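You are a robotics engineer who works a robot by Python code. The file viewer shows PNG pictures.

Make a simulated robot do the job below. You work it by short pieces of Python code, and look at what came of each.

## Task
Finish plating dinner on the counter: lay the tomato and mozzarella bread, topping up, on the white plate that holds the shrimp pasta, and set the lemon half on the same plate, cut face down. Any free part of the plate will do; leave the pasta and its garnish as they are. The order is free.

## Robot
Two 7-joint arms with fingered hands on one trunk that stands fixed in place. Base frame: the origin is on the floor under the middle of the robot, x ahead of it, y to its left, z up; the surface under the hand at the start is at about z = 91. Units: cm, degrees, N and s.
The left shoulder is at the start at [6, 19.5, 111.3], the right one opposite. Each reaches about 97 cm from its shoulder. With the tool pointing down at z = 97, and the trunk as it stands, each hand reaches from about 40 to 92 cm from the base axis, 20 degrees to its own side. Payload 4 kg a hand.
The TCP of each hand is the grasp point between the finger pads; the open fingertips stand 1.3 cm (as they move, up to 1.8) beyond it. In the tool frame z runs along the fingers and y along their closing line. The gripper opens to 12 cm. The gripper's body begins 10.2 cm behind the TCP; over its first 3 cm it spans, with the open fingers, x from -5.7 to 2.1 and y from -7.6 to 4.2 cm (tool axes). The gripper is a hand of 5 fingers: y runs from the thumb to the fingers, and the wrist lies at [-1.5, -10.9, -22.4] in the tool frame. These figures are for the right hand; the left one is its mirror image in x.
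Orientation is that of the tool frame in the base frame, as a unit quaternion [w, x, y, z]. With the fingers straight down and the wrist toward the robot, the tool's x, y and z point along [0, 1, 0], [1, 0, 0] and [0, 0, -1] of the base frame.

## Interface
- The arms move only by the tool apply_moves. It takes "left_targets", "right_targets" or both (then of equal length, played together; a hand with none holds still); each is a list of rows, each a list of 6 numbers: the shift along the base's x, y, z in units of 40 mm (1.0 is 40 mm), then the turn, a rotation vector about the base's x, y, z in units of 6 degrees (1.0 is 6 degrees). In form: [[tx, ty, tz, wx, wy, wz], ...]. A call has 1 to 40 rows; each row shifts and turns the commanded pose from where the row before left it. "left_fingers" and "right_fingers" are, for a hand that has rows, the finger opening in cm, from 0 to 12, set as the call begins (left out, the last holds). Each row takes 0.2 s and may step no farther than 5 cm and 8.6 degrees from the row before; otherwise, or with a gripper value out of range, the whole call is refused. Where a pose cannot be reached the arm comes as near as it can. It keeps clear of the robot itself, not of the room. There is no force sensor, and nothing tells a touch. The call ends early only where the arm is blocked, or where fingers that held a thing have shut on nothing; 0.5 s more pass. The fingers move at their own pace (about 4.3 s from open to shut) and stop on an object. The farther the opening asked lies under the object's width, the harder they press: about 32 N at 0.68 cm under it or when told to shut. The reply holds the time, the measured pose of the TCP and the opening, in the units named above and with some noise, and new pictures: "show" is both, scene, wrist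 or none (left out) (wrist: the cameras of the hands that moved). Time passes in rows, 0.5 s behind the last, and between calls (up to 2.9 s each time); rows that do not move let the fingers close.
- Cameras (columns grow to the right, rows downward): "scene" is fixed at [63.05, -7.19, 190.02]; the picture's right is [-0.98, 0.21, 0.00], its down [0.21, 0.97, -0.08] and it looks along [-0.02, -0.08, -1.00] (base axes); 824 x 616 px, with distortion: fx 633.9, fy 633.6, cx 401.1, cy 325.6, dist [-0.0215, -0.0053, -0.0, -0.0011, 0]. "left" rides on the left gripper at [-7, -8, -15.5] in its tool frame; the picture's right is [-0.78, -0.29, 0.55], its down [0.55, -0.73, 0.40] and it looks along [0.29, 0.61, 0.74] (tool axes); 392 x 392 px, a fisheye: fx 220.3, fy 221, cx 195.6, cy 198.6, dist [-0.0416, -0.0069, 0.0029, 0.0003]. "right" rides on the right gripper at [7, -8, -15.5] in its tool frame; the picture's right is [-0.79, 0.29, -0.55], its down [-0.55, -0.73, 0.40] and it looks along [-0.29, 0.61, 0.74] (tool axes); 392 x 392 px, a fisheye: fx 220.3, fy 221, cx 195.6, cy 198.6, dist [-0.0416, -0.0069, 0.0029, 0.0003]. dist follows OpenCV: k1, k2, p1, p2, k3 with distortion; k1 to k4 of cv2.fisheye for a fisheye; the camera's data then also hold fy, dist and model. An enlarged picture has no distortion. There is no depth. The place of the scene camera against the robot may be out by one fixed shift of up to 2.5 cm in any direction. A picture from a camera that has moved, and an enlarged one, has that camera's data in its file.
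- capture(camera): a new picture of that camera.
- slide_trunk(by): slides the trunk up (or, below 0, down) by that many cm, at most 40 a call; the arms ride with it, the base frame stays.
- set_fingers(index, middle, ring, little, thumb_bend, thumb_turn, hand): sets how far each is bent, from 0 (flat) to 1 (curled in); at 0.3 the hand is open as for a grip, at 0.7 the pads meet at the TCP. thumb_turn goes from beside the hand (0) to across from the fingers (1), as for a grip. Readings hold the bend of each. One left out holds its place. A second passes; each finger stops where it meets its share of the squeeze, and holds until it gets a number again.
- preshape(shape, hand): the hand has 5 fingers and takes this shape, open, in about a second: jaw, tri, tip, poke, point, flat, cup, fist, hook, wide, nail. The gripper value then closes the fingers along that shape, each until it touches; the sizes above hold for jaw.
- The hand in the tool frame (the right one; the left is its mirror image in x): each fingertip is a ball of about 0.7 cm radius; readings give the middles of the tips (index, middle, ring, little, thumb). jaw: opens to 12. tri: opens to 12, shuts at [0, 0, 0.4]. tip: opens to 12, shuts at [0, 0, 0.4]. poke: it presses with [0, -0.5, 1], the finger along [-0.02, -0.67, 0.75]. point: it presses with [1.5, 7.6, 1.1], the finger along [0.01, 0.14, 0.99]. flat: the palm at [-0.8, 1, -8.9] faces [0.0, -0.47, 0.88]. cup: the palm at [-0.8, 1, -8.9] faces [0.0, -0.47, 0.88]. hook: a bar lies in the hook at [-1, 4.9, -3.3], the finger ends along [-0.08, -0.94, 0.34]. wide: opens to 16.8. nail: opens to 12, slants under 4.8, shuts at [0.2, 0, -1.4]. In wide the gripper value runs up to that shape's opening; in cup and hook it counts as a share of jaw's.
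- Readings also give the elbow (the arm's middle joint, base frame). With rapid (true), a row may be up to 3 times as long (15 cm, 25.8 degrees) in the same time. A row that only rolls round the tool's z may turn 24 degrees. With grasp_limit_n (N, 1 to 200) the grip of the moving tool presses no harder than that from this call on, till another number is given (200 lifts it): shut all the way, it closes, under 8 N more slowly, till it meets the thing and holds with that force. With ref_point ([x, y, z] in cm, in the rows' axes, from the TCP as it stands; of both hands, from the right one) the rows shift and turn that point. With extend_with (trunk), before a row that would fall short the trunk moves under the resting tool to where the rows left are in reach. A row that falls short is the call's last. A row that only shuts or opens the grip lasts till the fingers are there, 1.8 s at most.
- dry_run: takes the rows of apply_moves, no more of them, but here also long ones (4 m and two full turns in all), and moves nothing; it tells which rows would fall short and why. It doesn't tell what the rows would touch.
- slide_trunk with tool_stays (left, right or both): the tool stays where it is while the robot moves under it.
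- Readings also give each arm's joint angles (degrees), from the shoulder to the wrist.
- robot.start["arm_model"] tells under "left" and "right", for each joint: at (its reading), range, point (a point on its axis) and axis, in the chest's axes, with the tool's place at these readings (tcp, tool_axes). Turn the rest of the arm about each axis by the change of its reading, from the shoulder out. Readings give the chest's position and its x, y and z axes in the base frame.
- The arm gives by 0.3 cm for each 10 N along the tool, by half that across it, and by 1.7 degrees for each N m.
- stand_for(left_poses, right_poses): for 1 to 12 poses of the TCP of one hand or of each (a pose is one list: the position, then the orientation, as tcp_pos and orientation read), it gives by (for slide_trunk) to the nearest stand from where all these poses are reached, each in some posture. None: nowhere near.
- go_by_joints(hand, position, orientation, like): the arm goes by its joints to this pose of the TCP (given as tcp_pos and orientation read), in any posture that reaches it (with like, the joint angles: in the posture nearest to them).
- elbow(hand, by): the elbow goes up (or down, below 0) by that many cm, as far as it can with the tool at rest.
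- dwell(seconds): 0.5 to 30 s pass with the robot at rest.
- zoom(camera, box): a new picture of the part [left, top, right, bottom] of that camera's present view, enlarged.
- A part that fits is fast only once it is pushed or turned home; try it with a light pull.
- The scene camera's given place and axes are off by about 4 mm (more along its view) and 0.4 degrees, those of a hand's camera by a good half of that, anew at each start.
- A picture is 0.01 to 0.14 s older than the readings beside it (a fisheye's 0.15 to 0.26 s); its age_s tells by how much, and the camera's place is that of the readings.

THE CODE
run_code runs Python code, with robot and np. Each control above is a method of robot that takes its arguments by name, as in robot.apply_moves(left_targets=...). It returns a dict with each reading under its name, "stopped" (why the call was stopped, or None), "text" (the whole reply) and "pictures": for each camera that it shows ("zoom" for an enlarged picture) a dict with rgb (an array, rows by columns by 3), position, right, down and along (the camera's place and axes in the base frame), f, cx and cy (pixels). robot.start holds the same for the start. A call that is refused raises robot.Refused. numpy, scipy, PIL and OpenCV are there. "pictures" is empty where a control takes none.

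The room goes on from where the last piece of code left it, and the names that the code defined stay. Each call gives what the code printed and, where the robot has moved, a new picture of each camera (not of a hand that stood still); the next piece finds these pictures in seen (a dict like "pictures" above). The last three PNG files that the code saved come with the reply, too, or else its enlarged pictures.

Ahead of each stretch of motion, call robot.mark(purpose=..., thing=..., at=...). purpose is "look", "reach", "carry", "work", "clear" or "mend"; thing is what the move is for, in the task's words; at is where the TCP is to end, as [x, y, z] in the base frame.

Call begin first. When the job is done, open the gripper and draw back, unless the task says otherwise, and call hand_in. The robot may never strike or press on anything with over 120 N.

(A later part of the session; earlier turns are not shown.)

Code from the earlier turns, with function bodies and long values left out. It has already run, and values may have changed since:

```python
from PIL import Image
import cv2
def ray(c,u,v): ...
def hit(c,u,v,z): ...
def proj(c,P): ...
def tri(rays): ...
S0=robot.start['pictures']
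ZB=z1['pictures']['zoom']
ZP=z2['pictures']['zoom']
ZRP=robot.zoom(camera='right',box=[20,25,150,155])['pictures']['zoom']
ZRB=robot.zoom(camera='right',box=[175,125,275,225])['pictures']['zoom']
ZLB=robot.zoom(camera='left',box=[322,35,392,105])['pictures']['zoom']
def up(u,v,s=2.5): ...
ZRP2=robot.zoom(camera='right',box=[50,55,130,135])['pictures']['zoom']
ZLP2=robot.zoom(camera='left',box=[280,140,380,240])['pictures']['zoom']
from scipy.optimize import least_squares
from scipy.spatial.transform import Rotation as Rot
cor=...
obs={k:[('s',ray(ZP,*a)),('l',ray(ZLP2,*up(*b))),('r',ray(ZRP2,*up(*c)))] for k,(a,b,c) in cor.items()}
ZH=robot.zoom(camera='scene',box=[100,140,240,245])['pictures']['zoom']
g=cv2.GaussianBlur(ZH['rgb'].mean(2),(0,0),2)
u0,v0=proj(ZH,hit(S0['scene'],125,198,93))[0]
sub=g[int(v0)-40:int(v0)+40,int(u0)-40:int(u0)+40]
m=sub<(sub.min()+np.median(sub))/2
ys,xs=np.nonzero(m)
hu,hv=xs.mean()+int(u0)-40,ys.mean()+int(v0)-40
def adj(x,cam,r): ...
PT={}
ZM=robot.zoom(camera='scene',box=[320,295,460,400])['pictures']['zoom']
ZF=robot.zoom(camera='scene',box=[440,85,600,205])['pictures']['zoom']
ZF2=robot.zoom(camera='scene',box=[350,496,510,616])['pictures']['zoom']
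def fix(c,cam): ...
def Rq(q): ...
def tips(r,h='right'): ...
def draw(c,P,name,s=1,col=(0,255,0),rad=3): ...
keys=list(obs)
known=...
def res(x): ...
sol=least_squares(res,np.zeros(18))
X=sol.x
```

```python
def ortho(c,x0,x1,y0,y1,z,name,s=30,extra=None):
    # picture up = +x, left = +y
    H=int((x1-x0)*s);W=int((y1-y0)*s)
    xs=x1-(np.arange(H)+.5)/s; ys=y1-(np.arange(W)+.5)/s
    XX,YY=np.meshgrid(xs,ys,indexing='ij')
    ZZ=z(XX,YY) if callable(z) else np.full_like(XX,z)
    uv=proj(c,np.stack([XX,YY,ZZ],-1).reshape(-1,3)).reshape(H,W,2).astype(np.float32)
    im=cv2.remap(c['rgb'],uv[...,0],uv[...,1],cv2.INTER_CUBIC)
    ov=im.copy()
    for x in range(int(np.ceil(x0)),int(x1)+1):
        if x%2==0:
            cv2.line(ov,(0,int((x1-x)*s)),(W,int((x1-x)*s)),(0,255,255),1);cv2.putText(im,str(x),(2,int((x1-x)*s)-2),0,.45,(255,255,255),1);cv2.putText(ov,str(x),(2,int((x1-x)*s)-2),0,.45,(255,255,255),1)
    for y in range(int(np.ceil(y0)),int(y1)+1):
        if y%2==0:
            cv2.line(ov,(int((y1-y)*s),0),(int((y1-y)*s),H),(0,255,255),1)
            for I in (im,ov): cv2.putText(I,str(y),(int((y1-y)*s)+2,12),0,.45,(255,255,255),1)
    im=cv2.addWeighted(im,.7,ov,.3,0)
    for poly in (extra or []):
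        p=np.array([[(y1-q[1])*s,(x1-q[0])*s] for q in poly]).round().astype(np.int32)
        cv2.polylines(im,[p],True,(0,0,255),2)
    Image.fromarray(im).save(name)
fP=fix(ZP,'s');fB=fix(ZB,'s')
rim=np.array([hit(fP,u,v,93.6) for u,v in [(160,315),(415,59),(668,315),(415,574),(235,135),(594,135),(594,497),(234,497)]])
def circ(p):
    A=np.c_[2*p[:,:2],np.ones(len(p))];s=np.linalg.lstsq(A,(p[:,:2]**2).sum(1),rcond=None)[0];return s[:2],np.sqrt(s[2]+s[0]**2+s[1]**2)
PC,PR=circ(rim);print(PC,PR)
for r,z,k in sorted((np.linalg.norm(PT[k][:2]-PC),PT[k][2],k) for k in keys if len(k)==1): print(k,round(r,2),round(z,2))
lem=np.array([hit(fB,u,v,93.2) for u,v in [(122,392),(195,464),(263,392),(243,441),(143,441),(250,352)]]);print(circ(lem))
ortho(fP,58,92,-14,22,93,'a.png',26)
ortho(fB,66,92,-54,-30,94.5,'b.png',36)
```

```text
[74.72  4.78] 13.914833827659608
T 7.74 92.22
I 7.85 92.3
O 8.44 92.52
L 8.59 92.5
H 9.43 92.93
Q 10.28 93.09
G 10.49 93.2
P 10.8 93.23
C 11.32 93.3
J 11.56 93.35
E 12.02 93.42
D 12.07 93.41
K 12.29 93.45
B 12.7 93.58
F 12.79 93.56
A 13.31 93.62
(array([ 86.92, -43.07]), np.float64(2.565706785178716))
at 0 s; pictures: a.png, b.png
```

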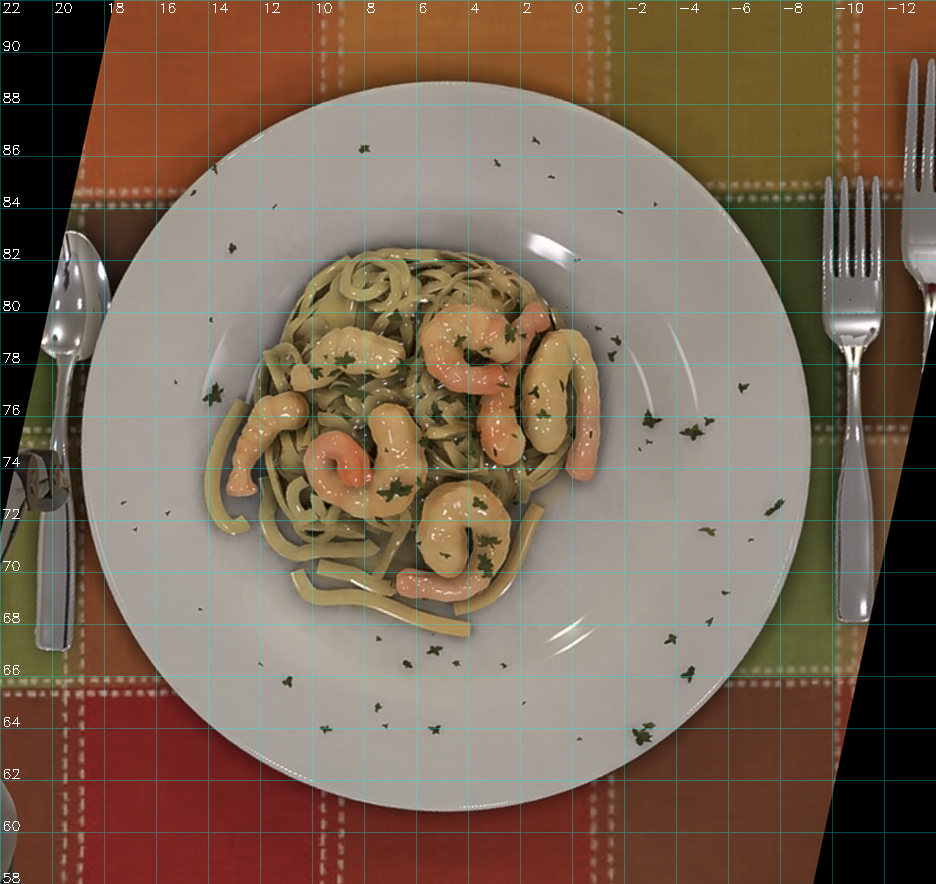

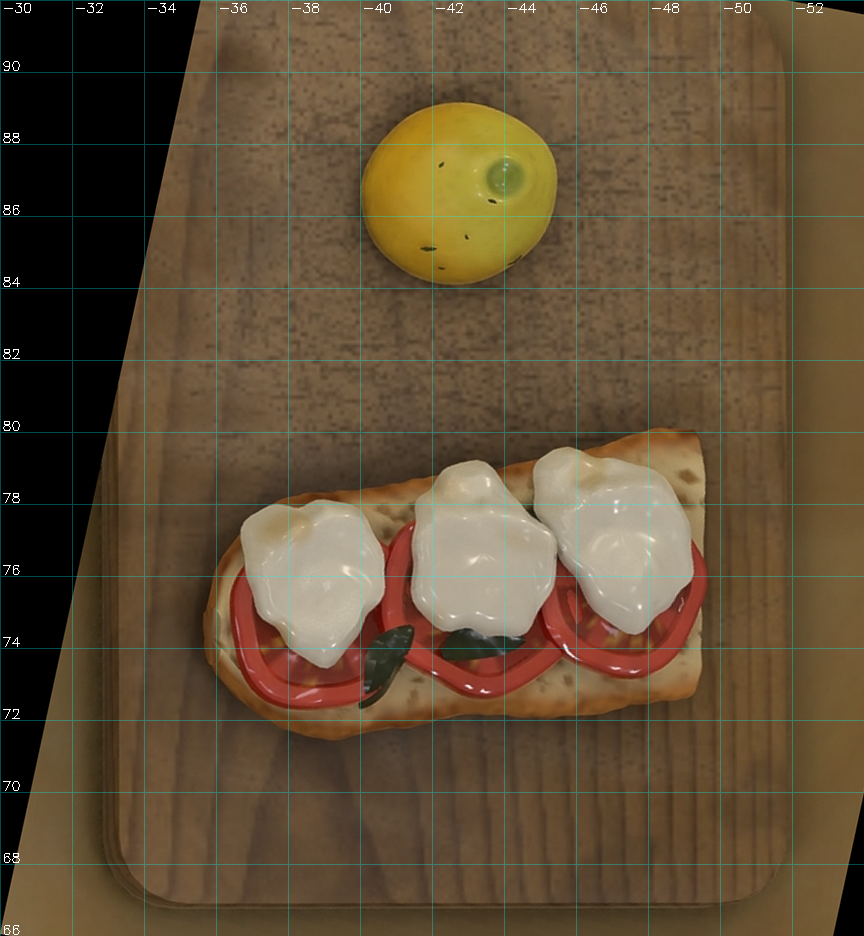

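```python
R0=Rot.from_matrix(np.array([[0,1,0],[1,0,0],[0,0,-1.]]).T)
def ori(yaw,pitch=0,roll=0):
    # pitch>0: fingers' z leans outward (wrist back toward thumb side); roll>0: wrist leans to the little-finger side
    return Rot.from_euler('z',yaw,degrees=True)*Rot.from_euler('y',-pitch,degrees=True)*Rot.from_euler('x',roll,degrees=True)*R0
def qw(R): q=R.as_quat(); return [q[3],q[0],q[1],q[2]]
for yaw,pitch,roll in [(-20,0,0),(-20,4,0),(-20,6,0),(-20,8,0),(-20,10,0),(-20,13,0),(0,10,0),(0,13,0),(-35,4,8),(-35,6,8),(-45,3,12)]:
    R=ori(yaw,pitch,roll);p=np.array([86.9,-43.1,94.8]);w=p+R.apply([-1.5,-10.9,-22.4])
    r=robot.stand_for(right_poses=[list(p)+qw(R)])
    print(yaw,pitch,roll,w,round(np.linalg.norm(w-[6,-19.5,111.3]),1),r['text'])
fL2=fix(ZLP2,'l');fR2=fix(ZRP2,'r')
for n,a,b,c in [('tail1',(412,217),(238,518),(615,622)),('s2 parsley',(474,270),(186,624),(445,529)),('s2 parsley2',(489,268),(200,657),(418,552)),('tail2',(513,320),(120,735),(293,505)),('noodle end',(443,243),(216,581),(533,606)),('noodle end2',(536,271),(237,752),(332,600)),('s1 spot',(378,251),(152,469),(618,522))]:
    print(n,tri([ray(fP,*a),ray(fL2,*up(*b)),ray(fR2,*up(*c))]))
```

```text
-20 0 0 [ 76.14 -40.78 117.2 ] 73.5 by: None
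-20 4 0 [ 74.7  -40.26 116.39] 71.9 by: None
-20 6 0 [ 74.   -40.   115.94] 71.2 by: None
-20 8 0 [ 73.31 -39.75 115.47] 70.4 by: None
-20 10 0 [ 72.64 -39.51 114.97] 69.7 by: None
-20 13 0 [ 71.67 -39.15 114.17] 68.6 by: None
0 10 0 [ 72.28 -44.6  114.97] 71.0 by: None
0 13 0 [ 71.24 -44.6  114.17] 70.0 by: None
-35 4 8 [ 74.1  -39.75 115.96] 71.2 by: None
-35 6 8 [ 73.5  -39.34 115.51] 70.5 by: None
-45 3 12 [ 74.07 -38.93 115.8 ] 70.9 by: None
tail1 (array([73.92, -0.33, 92.41]), [np.float64(0.03832125482320965), np.float64(0.07815316433169292), np.float64(0.1144598246799148)])
s2 parsley (array([70.99,  3.1 , 94.24]), [np.float64(0.020338143877568413), np.float64(0.02526065093807752), np.float64(0.00852821580862707)])
s2 parsley2 (array([70.19,  3.28, 93.59]), [np.float64(0.051925396689896645), np.float64(0.03016919232374432), np.float64(0.024748219343813663)])
tail2 (array([69.52,  6.41, 92.83]), [np.float64(0.04988168698193712), np.float64(0.038045844753139636), np.float64(0.0712355349656127)])
noodle end (array([72.53,  1.41, 92.22]), [np.float64(0.07319815201245836), np.float64(0.020839778541405177), np.float64(0.06422128746160248)])
noodle end2 (array([67.73,  4.04, 92.33]), [np.float64(0.03402308388609573), np.float64(0.05134673894221308), np.float64(0.028200501591280205)])
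s1 spot (array([75.87,  0.98, 94.32]), [np.float64(0.009618723324587181), np.float64(0.010757051542943177), np.float64(0.0052557644926752144)])
at 0 s; pictures: scene
```

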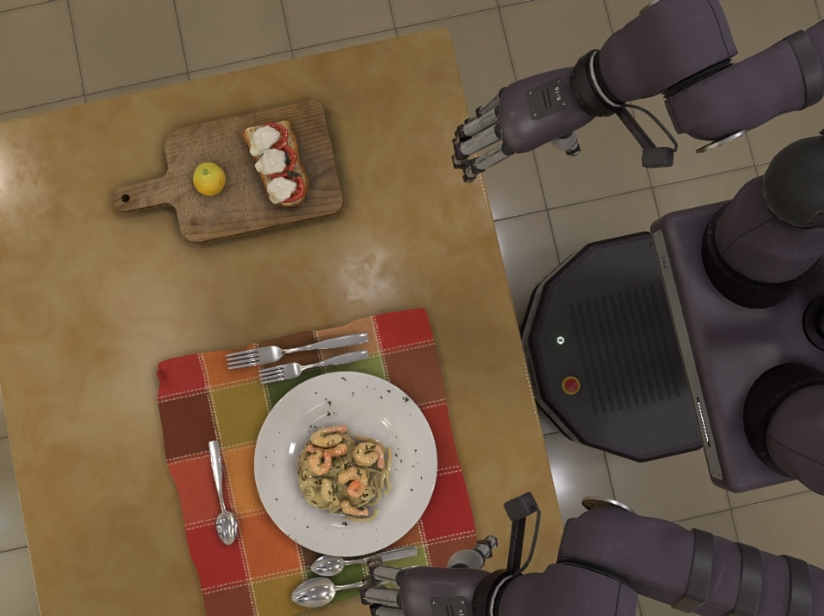

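```python
cur_p=np.array(robot.start['right_tcp_pos']);cur_R=Rq(robot.start['right_orientation'])
def row(p0,Ra,p1,Rb): return list((np.array(p1)-p0)/4)+list(np.degrees((Rb*Ra.inv()).as_rotvec())/6)
def dry(poses):
    rows=[];p,R=cur_p,cur_R
    for q,S in poses: rows.append(row(p,R,q,S));p,R=np.array(q,float),S
    return robot.dry_run(right_targets=rows)['text']
for yaw,pitch,roll in [(-20,0,0),(-20,6,0),(-20,10,0),(-20,13,0),(-20,16,0),(-20,20,0),(-20,25,0)]:
    R=ori(yaw,pitch,roll);p=np.array([86.9,-43.1,94.8]);w=p+R.apply([-1.5,-10.9,-22.4])
    print(yaw,pitch,roll,round(np.linalg.norm(w-[6,-19.5,111.3]),1),dry([(p,R)]),robot.stand_for(right_poses=[list(p)+qw(R)])['text'])
print(dry([([75.4,-42,95],ori(8)),([75.4,-42,102],ori(8)),([68.5,-2.5,102],ori(51)),([68.5,-2.5,95],ori(51,-8))]))
```

```text
-20 0 0 73.5 right hand would fall short: row 1 (row 1: the arm is stretched; short by 1.3 cm and 1.0 degrees; no clear posture reaches the last pose from here; it does with the tool turned by [13.0, -27.0, 0.0] degrees about the base axes; with extend_with the robot looks for a place from which the rows are in reach)
right fingertips at the last pose, as now bent (base frame): [[93.2, -44.8, 94.4], [92.7, -46.4, 94.4], [92.2, -48.1, 94.9], [91.8, -49.5, 96.7], [80.4, -40.8, 94.7]] by: None
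-20 6 0 71.2 every row is in reach
right fingertips at the last pose, as now bent (base frame): [[93.3, -44.8, 95.1], [92.7, -46.4, 95.1], [92.1, -48.0, 95.6], [91.6, -49.4, 97.4], [80.5, -40.9, 94.0]] by: None
-20 10 0 69.7 every row is in reach
right fingertips at the last pose, as now bent (base frame): [[93.2, -44.8, 95.6], [92.7, -46.4, 95.6], [92.1, -48.0, 96.1], [91.4, -49.4, 97.9], [80.6, -40.9, 93.5]] by: None
-20 13 0 68.6 every row is in reach
right fingertips at the last pose, as now bent (base frame): [[93.2, -44.8, 95.9], [92.6, -46.4, 95.9], [92.0, -48.0, 96.4], [91.2, -49.3, 98.2], [80.6, -40.9, 93.2]] by: None
-20 16 0 67.6 every row is in reach
right fingertips at the last pose, as now bent (base frame): [[93.1, -44.8, 96.3], [92.6, -46.4, 96.3], [91.9, -48.0, 96.8], [91.0, -49.2, 98.5], [80.7, -40.9, 92.8]] by: 0.0
-20 20 0 66.3 every row is in reach
right fingertips at the last pose, as now bent (base frame): [[93.0, -44.7, 96.7], [92.4, -46.3, 96.7], [91.8, -47.9, 97.2], [90.8, -49.1, 99.0], [80.9, -41.0, 92.4]] by: 0.0
-20 25 0 64.9 every row is in reach
right fingertips at the last pose, as now bent (base frame): [[92.9, -44.7, 97.3], [92.3, -46.3, 97.3], [91.6, -47.8, 97.8], [90.4, -49.0, 99.5], [81.1, -41.1, 91.9]] by: 0.0
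every row is in reach
right fingertips at the last pose, as now bent (base frame): [[72.0, 3.0, 93.7], [73.3, 1.9, 93.7], [74.8, 1.0, 94.2], [76.1, 0.3, 95.9], [64.2, -7.7, 95.8]]
at 0 s; pictures: scene
```

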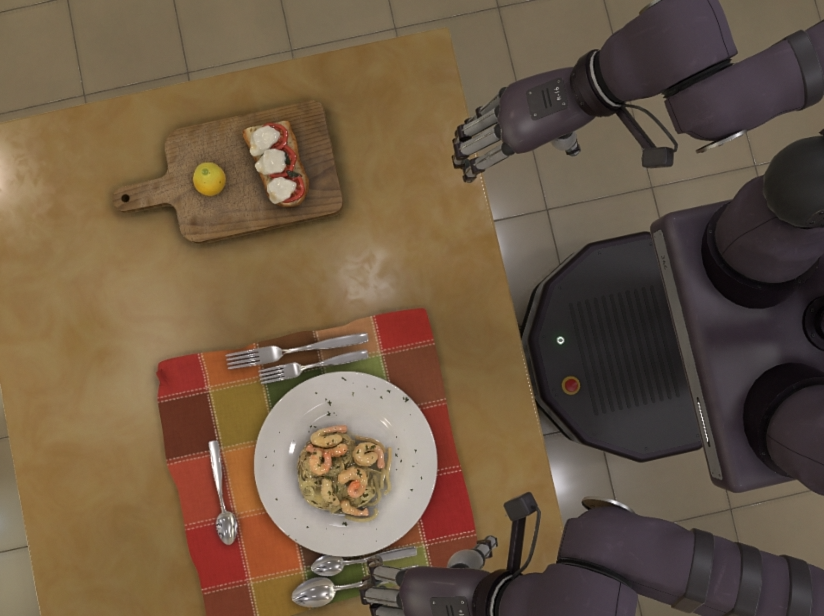

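```python
from scipy.interpolate import PchipInterpolator
def plan(wps,vmax=4.2,wmax=7.0,nmin=2):
    # smooth path through the waypoints [(pos,R)], eased at both ends
    P=np.array([cur_p]+[np.array(p,float) for p,_ in wps]); V=np.array([np.zeros(3)]+[np.degrees((R*cur_R.inv()).as_rotvec()) for _,R in wps])
    d=np.maximum(np.linalg.norm(np.diff(P,axis=0),axis=1)/vmax,np.linalg.norm(np.diff(V,axis=0),axis=1)/wmax)+1e-6
    s=np.r_[0,np.cumsum(d)]; f=PchipInterpolator(s,np.c_[P,V])
    n=max(nmin,int(np.ceil(s[-1])))
    while True:
        t=(np.arange(n)+.5); ramp=min(3.5,n/2); w=np.minimum(1,np.minimum(t,n-t)/ramp); u=np.r_[0,np.cumsum(w)]/w.sum()*s[-1]
        Q=f(np.clip(u,0,s[-1])); Rs=[Rot.from_rotvec(np.radians(q[3:]))*cur_R for q in Q]
        rows=np.array([row(Q[i,:3],Rs[i],Q[i+1,:3],Rs[i+1]) for i in range(n)])
        if np.linalg.norm(rows[:,:3],axis=1).max()*4<=vmax+1e-6 and np.linalg.norm(rows[:,3:],axis=1).max()*6<=wmax+1e-6: return rows,Q
        n+=1
def report(r):
    print('stopped',r['stopped'],'t',r['clock'],'tcp',r['right_tcp_pos'],'cmd',cur_p,'gap',r['right_finger_gap'],'roterr',np.degrees((Rq(r['right_orientation'])*cur_R.inv()).as_rotvec()))
    print('bend',r['right_bend'],'tips',r['right_fingertips']);print(tips(r));print(r['right_joint angles'],r['right_elbow'],r['chest position'],r['left_tcp_pos'])
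def go(wps,vmax=4.2,wmax=7.0,nmin=2,**kw):
    global cur_p,cur_R,last
    rows,Q=plan(wps,vmax,wmax,nmin)
    r=robot.apply_moves(right_targets=rows.tolist(),**kw)
    cur_p=np.array(wps[-1][0],float);cur_R=wps[-1][1];last=r
    report(r)
    if r['stopped']: print(r['text'])
    return r
robot.mark(purpose='reach',thing='tomato and mozzarella bread',at=[75.5,-42.5,94.9])
r=go([([75.4,-42.5,100.5],ori(7))],right_fingers=9.2)
```

```text
stopped None t 3.8 tcp [75.29, -42.42, 100.71] cmd [ 75.4 -42.5 100.5] gap 9.31 roterr [0.16 0.01 0.13]
bend [0.39, 0.39, 0.39, 0.39, 0.39, 0.99] tips [[0.57, 5.25, 0.51], [-1.1, 5.3, 0.49], [-2.72, 5.42, 0.01], [-4.11, 5.66, -1.46], [-0.09, -5.44, 0.32]]
[[ 80.43 -41.2  100.2 ]
 [ 80.69 -42.85 100.22]
 [ 81.01 -44.45 100.69]
 [ 81.42 -45.8  102.16]
 [ 69.9  -43.18 100.39]]
[20.9, 40.5, 13.7, 65.6, -20.5, 36.6, -14.9] [30.45, -35.68, 131.43] [0.27, -0.11, 111.33] [64.18, 14.57, 116.33]
at 4 s; pictures: scene, right
```

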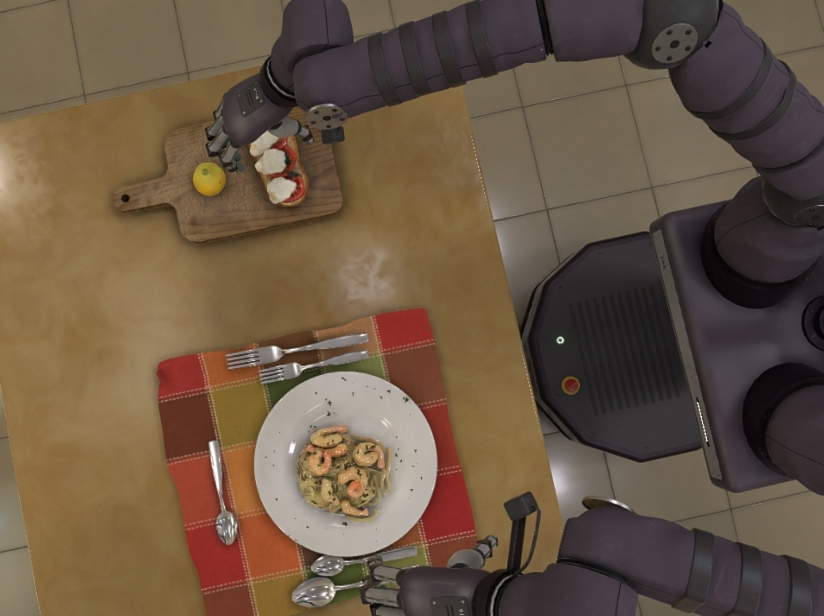

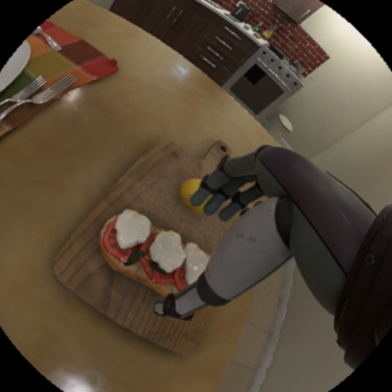

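```python
def fixh(c,r=None):
    # right hand camera: the mount error rides with the tool
    D=Rq((r or last)['right_orientation'])*Rq(robot.start['right_orientation']).inv()
    R=Rot.from_rotvec(D.apply(np.radians(X[15:18]))); c=dict(c)
    c['position']=c['position']+D.apply(X[12:15])
    for a in('right','down','along'): c[a]=R.apply(c[a])
    return c
H1=fixh(robot.zoom(camera='right',box=[90,185,220,315])['pictures']['zoom'])
H1b=fixh(robot.zoom(camera='right',box=[165,130,255,220])['pictures']['zoom'])
S1=fix(robot.zoom(camera='scene',box=[180,100,330,215])['pictures']['zoom'],'s')
draw(H1,tips(last),'a.png',2.5);draw(H1b,np.vstack([tips(last),PT['hole'],PT['lsp1'],PT['lsp2'],PT['lsp3']]),'b.png',2.5);draw(S1,tips(last),'c.png')
```

```text
at 4 s; pictures: a.png, b.png, c.png
```

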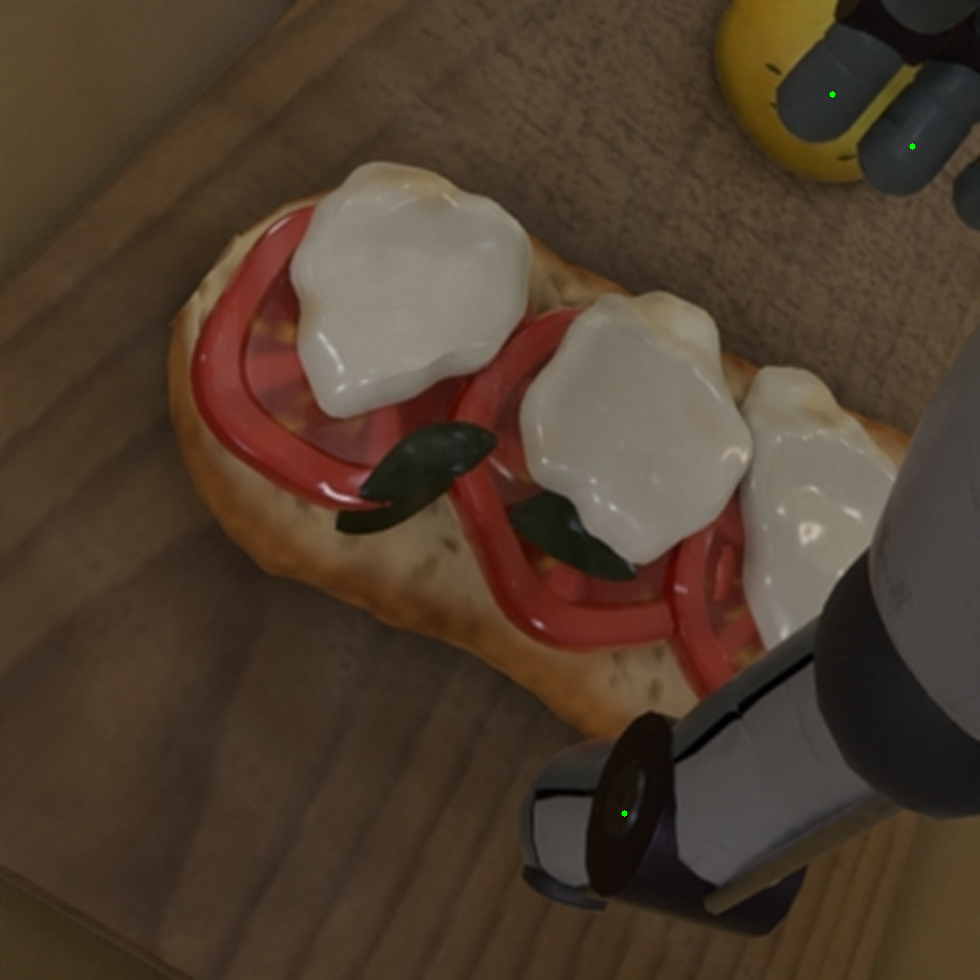

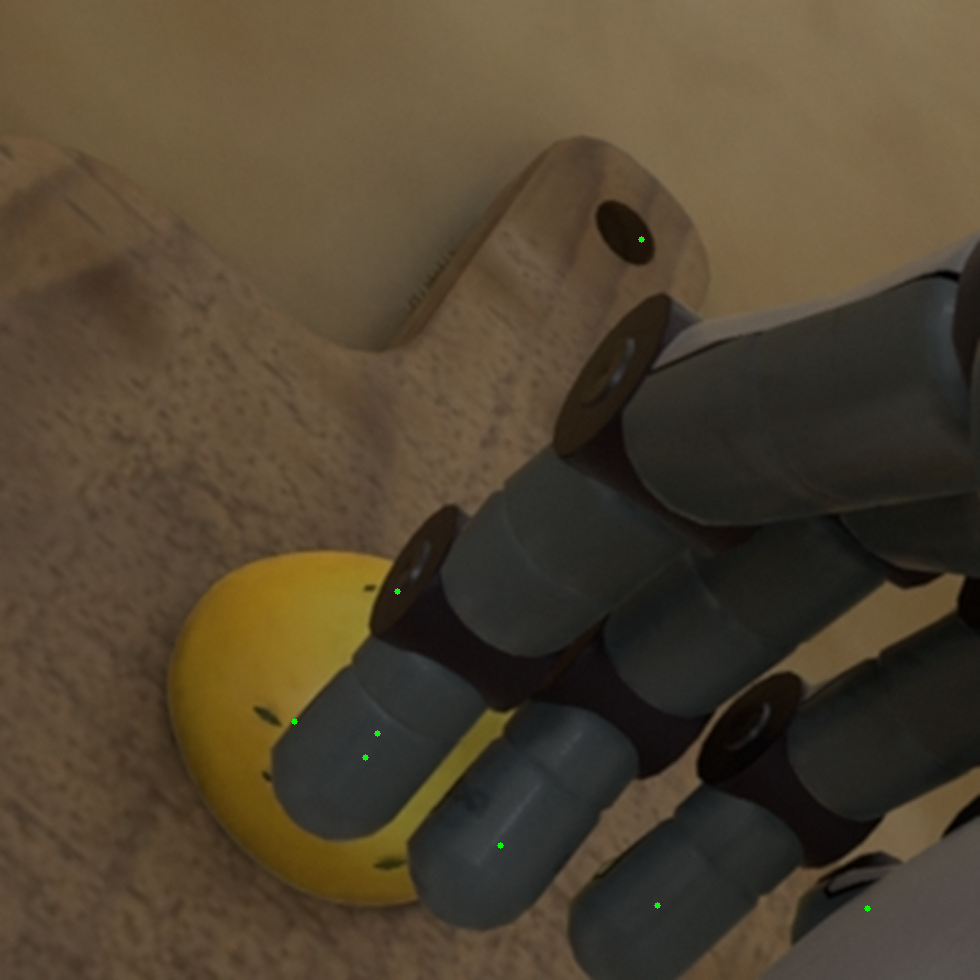

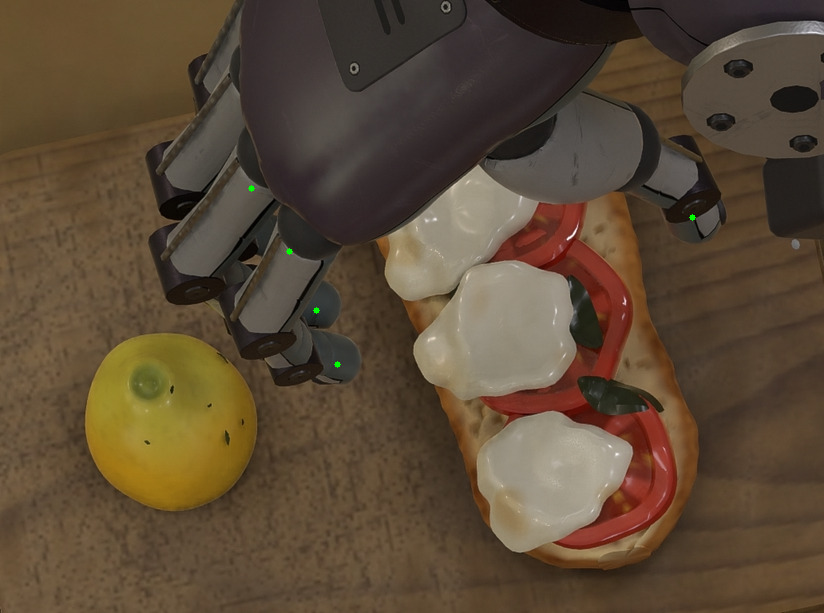

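```python
D1=Rq(last['right_orientation'])*Rq(robot.start['right_orientation']).inv()
def unfix(c,dp,R):
    c=dict(c);c['position']=c['position']-dp
    for a in('right','down','along'): c[a]=R.inv().apply(c[a])
    return c
rH1=unfix(H1,D1.apply(X[12:15]),Rot.from_rotvec(D1.apply(np.radians(X[15:18]))));rH1b=unfix(H1b,D1.apply(X[12:15]),Rot.from_rotvec(D1.apply(np.radians(X[15:18]))))
rS1=unfix(S1,X[:3],Rot.from_rotvec(np.radians(X[3:6])))
DD={'r1':D1}
def adj(x,cam,r):
    if cam in DD:
        D=DD[cam];return r[0]+D.apply(x[12:15]),Rot.from_rotvec(D.apply(np.radians(x[15:18]))).apply(r[1])
    i='slr'.index(cam)*6
    return r[0]+x[i:i+3],Rot.from_rotvec(np.radians(x[i+3:i+6])).apply(r[1])
for k,a,b in [('leaf1',(578,379),(496,441)),('stem',(662,409),(338,524)),('leaf2',(600,346),(508,516)),('leaf2t',(571,277),(634,573)),('bh1',(632,362),(450,544)),('bh2',(612,249),(656,690)),('moz',(631,452),(337,414))]:
    obs[k]=[('s',ray(rS1,*a)),('r1',ray(rH1,*up(*b)))]
obs['lsp1'].append(('r1',ray(rH1b,*up(370,588))));obs['lsp2'].append(('r1',ray(rH1b,*up(266,716))));obs['hole'].append(('r1',ray(rH1b,*up(625,232))))
obs['lsp4']=[('s',ray(rS1,242,422)),('r1',ray(rH1b,*up(267,776))),('l',ray(ZLB,*up(709,640)))]
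obs['lsp5']=[('s',ray(rS1,222,356)),('r1',ray(rH1b,*up(390,863)))]
known+= [(tips(last)[0],ray(rS1,333,357)),(tips(last)[4],ray(rS1,697,217))]
keys=list(obs)
sol=least_squares(res,X,loss='soft_l1',f_scale=2);X=sol.x;print(X.reshape(6,3),sol.fun[-18:])
for k in keys:
    P,e=tri([adj(X,c,r) for c,r in obs[k]]);PT[k]=P;print(k,P,np.array(e))
H1=fixh(rH1);H1b=fixh(rH1b);S1=fix(rS1,'s');fB=fix(ZB,'s');fP=fix(ZP,'s')
def patch(c,x0,x1,y0,y1,z,s=15):
    XX,YY=np.meshgrid(np.arange(x0,x1,1/s),np.arange(y0,y1,1/s),indexing='ij')
    uv=proj(c,np.stack([XX,YY,np.full_like(XX,z)],-1).reshape(-1,3)).reshape(*XX.shape,2).astype(np.float32)
    g=cv2.remap(c['rgb'].mean(2).astype(np.float32),uv[...,0],uv[...,1],cv2.INTER_LINEAR)
    g=cv2.GaussianBlur(g,(0,0),1)-cv2.GaussianBlur(g,(0,0),6);return (g-g.mean())/g.std()
for c,b in [(H1,(68,71,-41,-37)),(H1,(80,83,-43,-37)),(H1b,(86,90,-39,-36))]:
    zs=np.arange(91.5,94.5,.05);sc=[(patch(c,*b,z)*patch(fB,*b,z)).mean() for z in zs];print(b,zs[np.argmax(sc)],max(sc))
```

```text
[[ 0.89  0.4   1.17]
 [ 0.21  0.21  0.31]
 [ 0.18 -0.06 -0.06]
 [ 0.02  0.    0.23]
 [-0.09 -0.12  0.35]
 [ 0.18  0.04  0.31]] [ 0.5   0.71 -0.39  0.23 -1.74  0.45 -0.66  0.14  0.1  -0.48  0.52  0.1
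  0.06  0.09 -0.03  1.5   0.97 -0.29]
A [63.64 -2.67 93.75] [0.05 0.03 0.04]
B [65.92 -4.39 93.72] [0.04 0.03 0.02]
C [67.24 -3.73 93.45] [0.01 0.02 0.02]
D [67.92 -5.19 93.56] [0.03 0.02 0.02]
E [69.02 -5.78 93.57] [0.02 0.02 0.01]
F [72.26 -7.69 93.72] [0.04 0.   0.04]
G [71.38 -5.12 93.36] [0.02 0.02 0.01]
H [75.18 -4.53 93.1 ] [0.03 0.01 0.03]
I [75.75 -2.89 92.47] [0.01 0.   0.02]
J [76.86 -6.44 93.52] [0.02 0.03 0.04]
K [63.42 -0.23 93.58] [0.01 0.   0.01]
L [66.26  2.75 92.64] [0.03 0.01 0.01]
O [66.3   6.47 92.66] [0.01 0.01 0.01]
P [63.81  5.31 93.37] [0.03 0.02 0.01]
Q [64.66  7.52 93.23] [0.02 0.01 0.02]
T [78.83 -1.57 92.4 ] [0.01 0.01 0.02]
hole [100.33 -42.69  93.22] [0.04 0.03 0.06 0.01]
ltip [ 86.43 -43.    96.43] [0.02 0.02]
lsp1 [ 86.97 -41.53  95.71] [0.01 0.02 0.01]
lsp2 [ 84.85 -41.46  94.87] [0.01 0.01 0.01]
lsp3 [ 85.05 -42.31  95.51] [0.02 0.02]
matx [ 65.97 -10.45  91.52] [0.05 0.2  0.22]
matx2 [65.43 19.71 91.37] [0.01 0.01]
leaf1 [ 74.32 -40.6   96.16] [0.02 0.02]
stem [ 72.16 -39.41  95.64] [0.02 0.02]
leaf2 [ 73.5  -41.39  96.2 ] [0.04 0.04]
leaf2t [ 73.94 -43.62  96.12] [0.02 0.02]
bh1 [ 72.74 -40.89  95.92] [0.01 0.01]
bh2 [ 72.59 -44.4   96.39] [0.27 0.27]
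moz [ 73.34 -38.38  95.71] [0.06 0.06]
lsp4 [ 84.42 -41.98  94.48] [0.02 0.01 0.02]
lsp5 [ 84.63 -44.01  94.51] [0.03 0.03]
(68, 71, -41, -37) 93.64999999999988 0.53586173
(80, 83, -43, -37) 93.2999999999999 0.72204524
(86, 90, -39, -36) 93.1999999999999 0.2784165
at 4 s; pictures: none, as the robot has not moved
```

```python
bo=[(337,178),(345,215),(372,265),(388,300),(412,365),(432,420),(447,465),(480,498),(520,511),(560,511),(590,492),(615,455),(626,410),(615,370),(590,315),(578,250),(560,195),(540,142),(520,137),(430,153)]
BO=np.array([hit(fB,u,v,94.4) for u,v in bo])
M=cv2.moments(BO[:,:2].astype(np.float32));BC=np.array([M['m10']/M['m00'],M['m01']/M['m00']]);print(BC)
g=np.array([BC[0]-0.05,BC[1]+0.45,94.55])
print(ori(7).inv().apply(BO-g)[:,:2])
robot.mark(purpose='reach',thing='tomato and mozzarella bread',at=g.tolist())
r=go([(g,ori(7))],vmax=2.2,right_fingers=8.6)
H2=fixh(robot.zoom(camera='right',box=[90,170,250,330])['pictures']['zoom'])
L2=fix(robot.zoom(camera='left',box=[352,90,392,130])['pictures']['zoom'],'l')
S2=fix(robot.zoom(camera='scene',box=[180,100,330,215])['pictures']['zoom'],'s')
draw(H2,tips(last),'a.png',2.5);draw(L2,tips(last),'b.png',2.5);draw(S2,tips(last),'c.png')
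```

```text
[ 75.42 -42.89]
[[-7.15  3.74]
 [-5.75  3.88]
 [-3.68  3.53]
 [-2.27  3.39]
 [ 0.28  3.31]
 [ 2.43  3.26]
 [ 4.16  3.26]
 [ 5.69  2.52]
 [ 6.6   1.31]
 [ 7.07 -0.04]
 [ 6.76 -1.27]
 [ 5.77 -2.54]
 [ 4.33 -3.43]
 [ 2.82 -3.52]
 [ 0.61 -3.31]
 [-1.81 -3.65]
 [-3.95 -3.67]
 [-6.05 -3.61]
 [-6.46 -2.98]
 [-6.95  0.28]]
stopped None t 5.6 tcp [75.26, -42.45, 94.61] cmd [ 75.37 -42.44  94.55] gap 8.66 roterr [0.16 0.01 0.13]
bend [0.41, 0.41, 0.41, 0.41, 0.41, 0.99] tips [[0.56, 5.03, 0.51], [-1.12, 5.04, 0.47], [-2.71, 5.17, -0.01], [-4.18, 5.26, -1.52], [0.03, -5.11, 0.35]]
[[ 80.18 -41.27  94.1 ]
 [ 80.4  -42.93  94.14]
 [ 80.73 -44.5   94.61]
 [ 81.   -45.95  96.12]
 [ 70.19 -43.05  94.26]]
[22.0, 43.8, 12.1, 68.8, -20.4, 29.8, -15.6] [31.48, -36.23, 129.73] [0.27, -0.12, 111.32] [64.18, 14.57, 116.33]
at 6 s; pictures: scene, right, a.png, b.png, c.png
```

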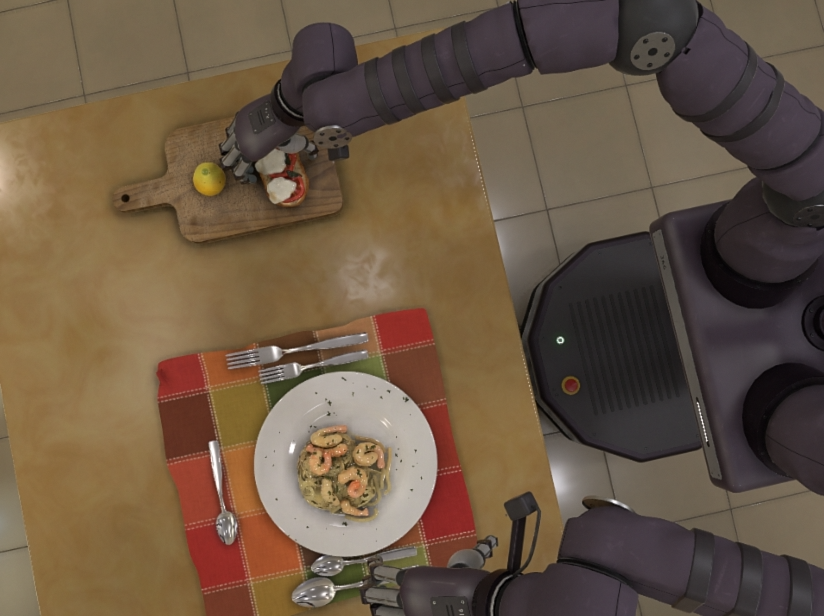

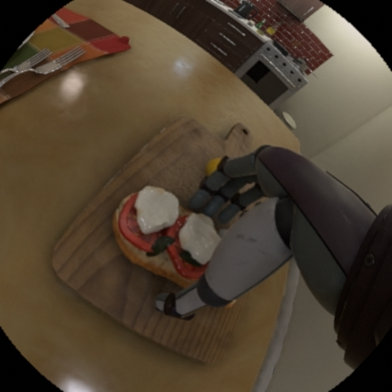

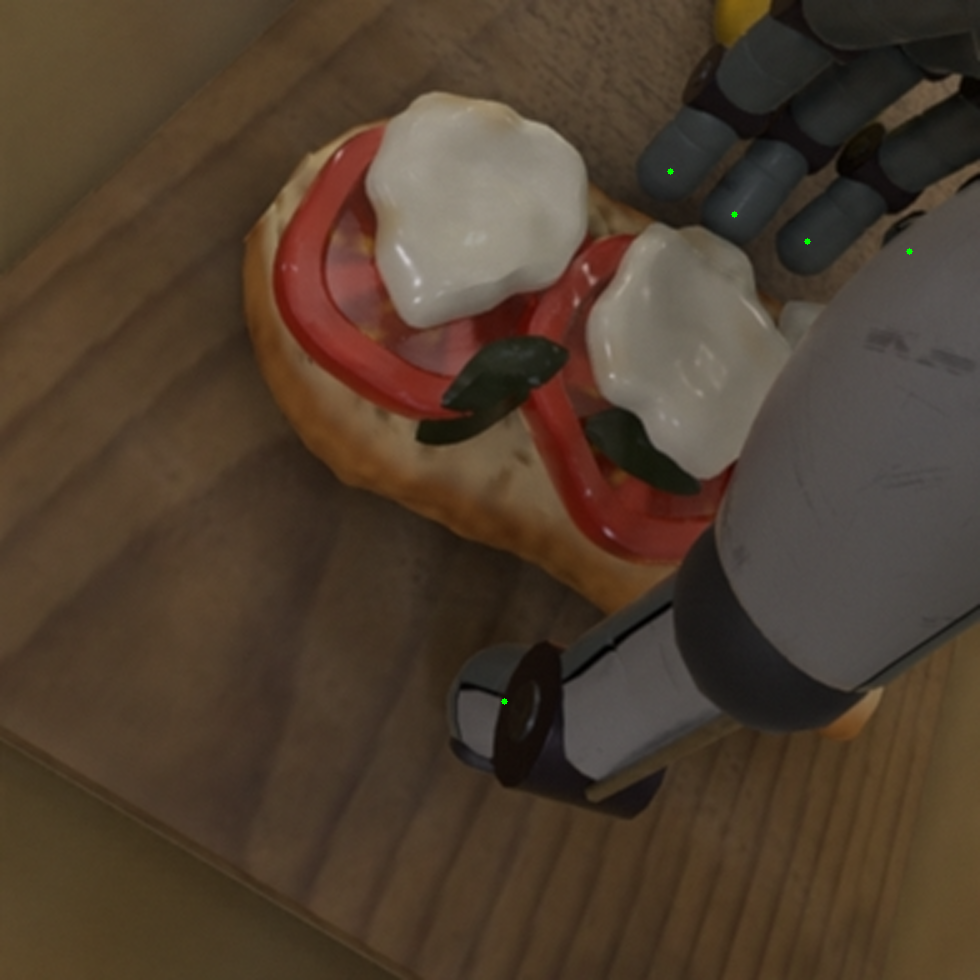

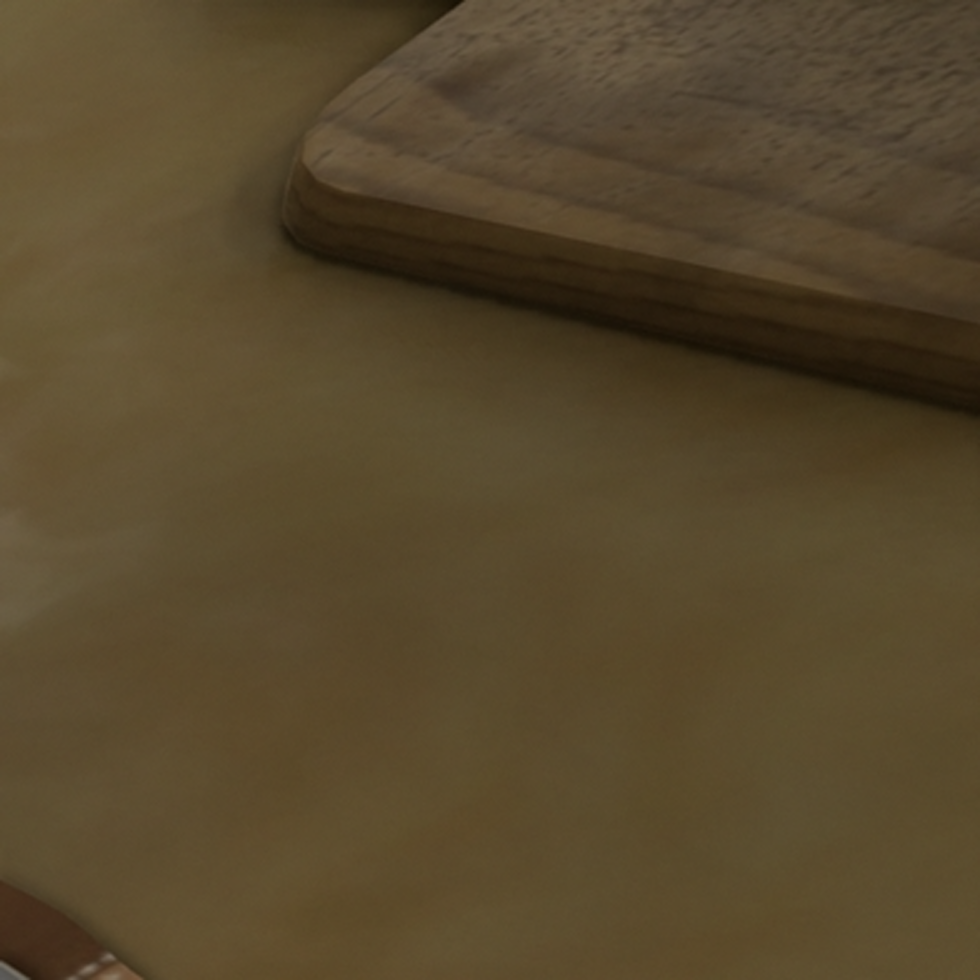

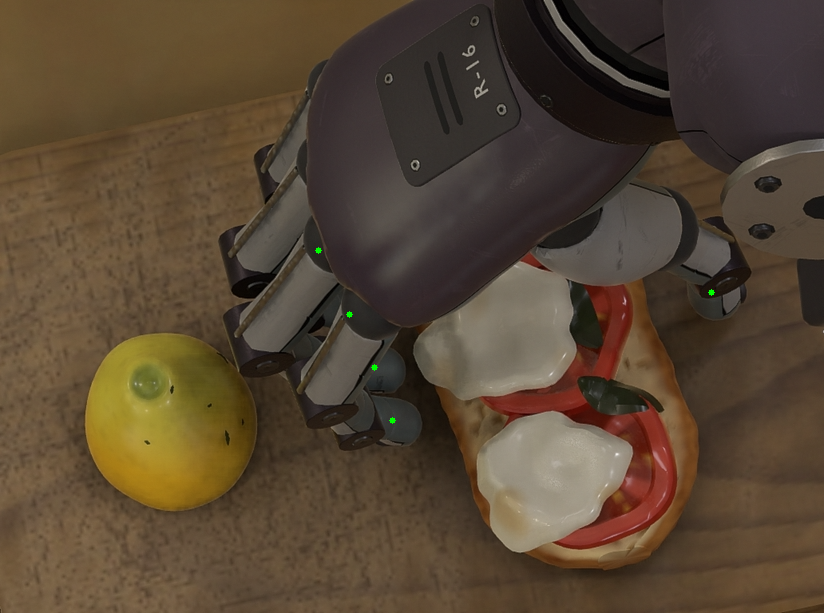

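```python
def grip(w,n=1,**kw):
    global last
    last=robot.apply_moves(right_targets=[[0]*6]*n,right_fingers=w,**kw);report(last);return last
pre=last
r=grip(0,1,grasp_limit_n=9)
H3=fixh(robot.zoom(camera='right',box=[90,170,250,330])['pictures']['zoom'])
S3=fix(robot.zoom(camera='scene',box=[180,100,330,215])['pictures']['zoom'],'s')
draw(H3,tips(last),'a.png',2.5);draw(S3,tips(last),'c.png')
```

```text
stopped None t 9.3 tcp [75.3, -42.4, 94.61] cmd [ 75.37 -42.44  94.55] gap 2.64 roterr [0.16 0.01 0.13]
bend [0.66, 0.66, 0.64, 0.7, 0.56, 1.0] tips [[0.69, 1.31, 0.54], [-1.14, 1.29, 0.53], [-2.78, 1.63, 0.11], [-4.1, 0.91, -1.51], [0.15, -3.38, 0.36]]
[[ 76.51 -41.55  94.07]
 [ 76.72 -43.37  94.08]
 [ 77.26 -44.96  94.49]
 [ 76.71 -46.36  96.11]
 [ 71.93 -42.67  94.25]]
[21.9, 43.9, 12.1, 68.7, -20.4, 29.9, -15.5] [31.48, -36.23, 129.73] [0.27, -0.12, 111.32] [64.19, 14.56, 116.33]
at 9 s; pictures: scene, right, a.png, c.png
```

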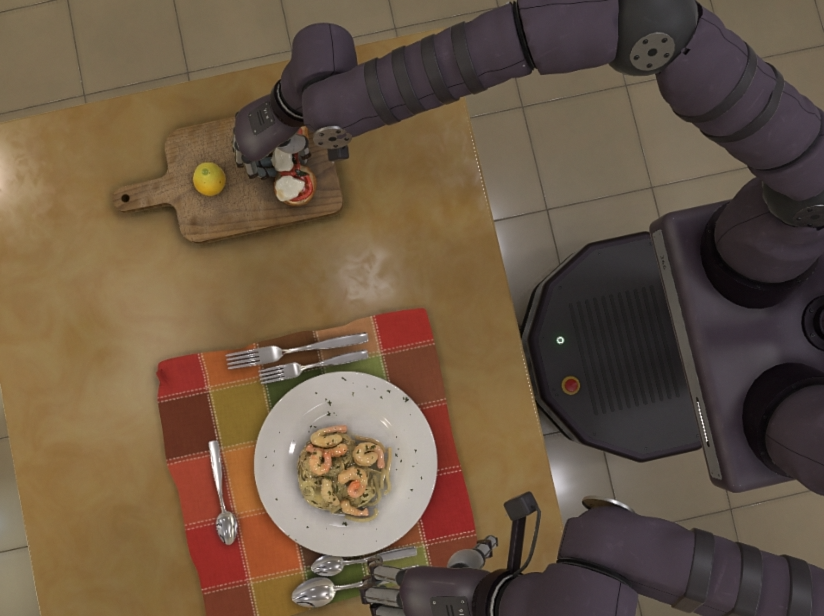

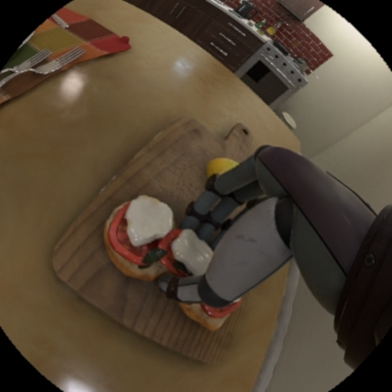

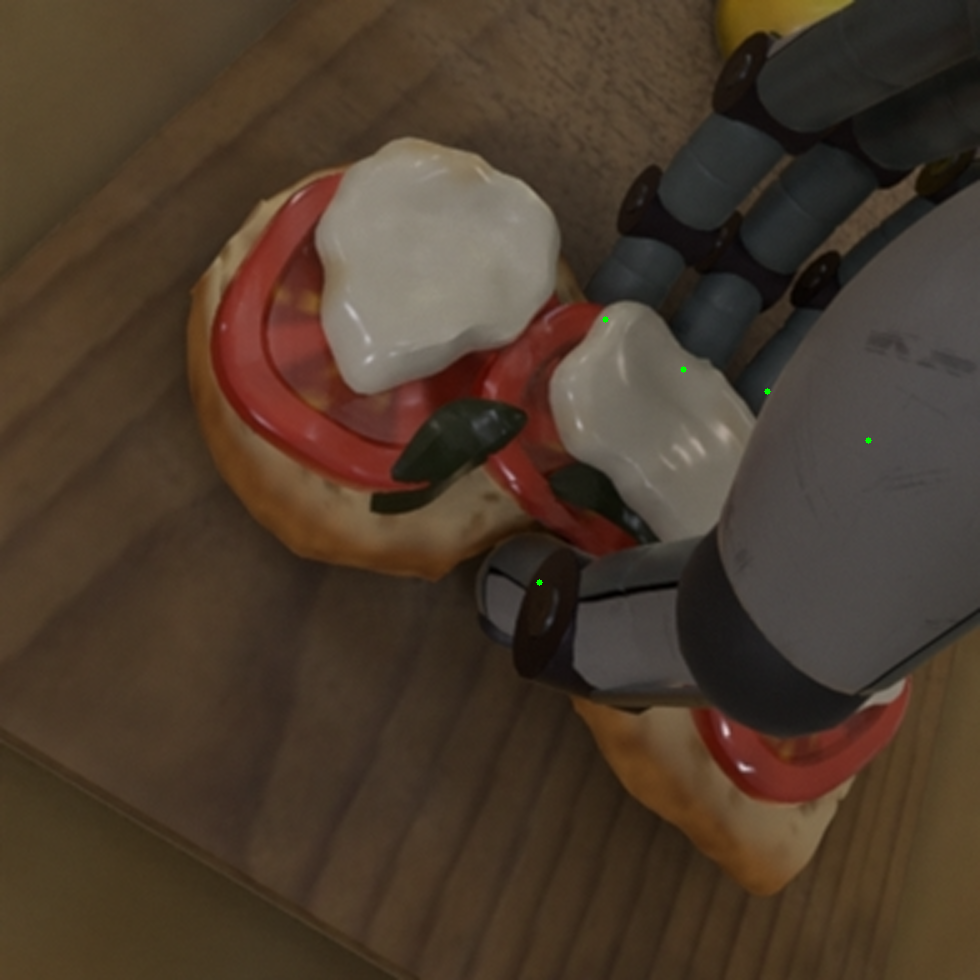

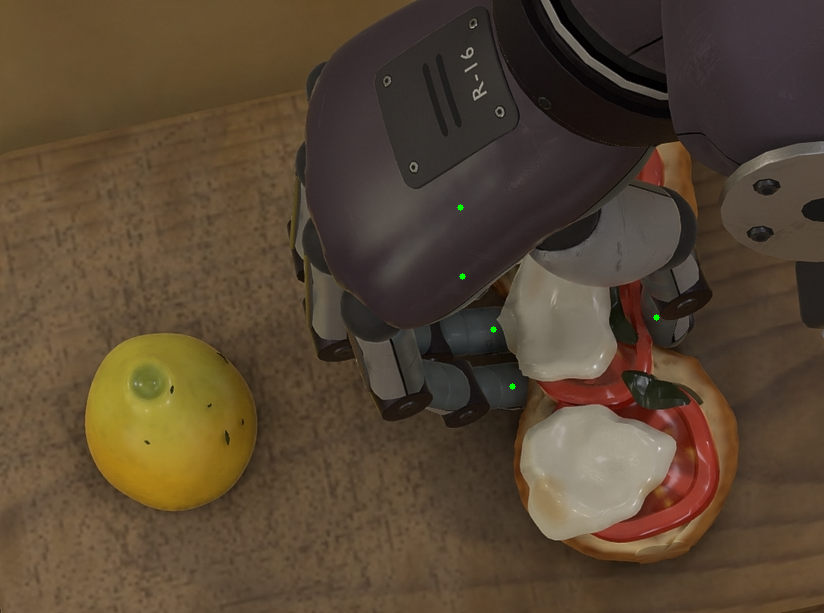

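```python
robot.mark(purpose='mend',thing='tomato and mozzarella bread',at=cur_p.tolist())
r=grip(5.0,1,grasp_limit_n=4);print(r['text'])
H3=fixh(robot.zoom(camera='right',box=[90,170,250,330])['pictures']['zoom'])
S3=fix(robot.zoom(camera='scene',box=[180,100,330,215])['pictures']['zoom'],'s')
draw(H3,tips(last),'a.png',2.5);draw(S3,tips(last),'c.png')
```

```text
stopped None t 11.6 tcp [75.26, -42.42, 94.64] cmd [ 75.37 -42.44  94.55] gap 4.9 roterr [ 0.09 -0.08  0.13]
bend [0.54, 0.53, 0.55, 0.57, 0.54, 1.0] tips [[0.6, 3.09, 0.47], [-1.13, 3.24, 0.38], [-2.76, 3.04, 0.1], [-4.22, 2.93, -1.53], [0.13, -3.32, 0.39]]
[[ 78.25 -41.44  94.18]
 [ 78.62 -43.14  94.26]
 [ 78.62 -44.78  94.54]
 [ 78.69 -46.25  96.17]
 [ 71.95 -42.7   94.25]]
[22.0, 43.8, 12.1, 68.9, -20.4, 29.7, -15.6] [31.11, -36.12, 129.68] [0.28, -0.11, 111.33] [64.19, 14.57, 116.33]
clock: 11.6
left_tcp_pos: [64.19, 14.57, 116.33]
left_orientation: [-0.001, 0.707, 0.707, 0.0]
left_finger_gap: 11.98
left_shape: jaw
left_bend: [0.3, 0.3, 0.3, 0.3, 0.3, 0.97]
left_fingertips: [[-0.6, 6.71, 0.55], [1.1, 6.77, 0.57], [2.79, 6.74, 0.0], [4.29, 6.98, -1.82], [-0.02, -6.72, 0.29]]
left_joint angles: [-23.2, 15.8, -3.3, 100.3, -43.6, 40.8, 41.3]
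left_elbow: [18.16, 26.13, 143.89]
right_tcp_pos: [75.26, -42.42, 94.64]
right_orientation: [0.0, 0.662, 0.75, 0.001]
right_finger_gap: 4.9
right_shape: jaw
right_bend: [0.54, 0.53, 0.55, 0.57, 0.54, 1.0]
right_fingertips: [[0.6, 3.09, 0.47], [-1.13, 3.24, 0.38], [-2.76, 3.04, 0.1], [-4.22, 2.93, -1.53], [0.13, -3.32, 0.39]]
right_joint angles: [22.0, 43.8, 12.1, 68.9, -20.4, 29.7, -15.6]
right_elbow: [31.11, -36.12, 129.68]
right joints allow a turn about the tool's z of: [110.0, -40.0]
trunk travel left (down, up): [-53.5, 5.5]
chest position: [0.28, -0.11, 111.33]
chest axes: [[1.0, 0.0, -0.0024], [0.0, 1.0, 0.0006], [0.0024, -0.0006, 1.0]]
at 12 s; pictures: scene, right, a.png, c.png
```

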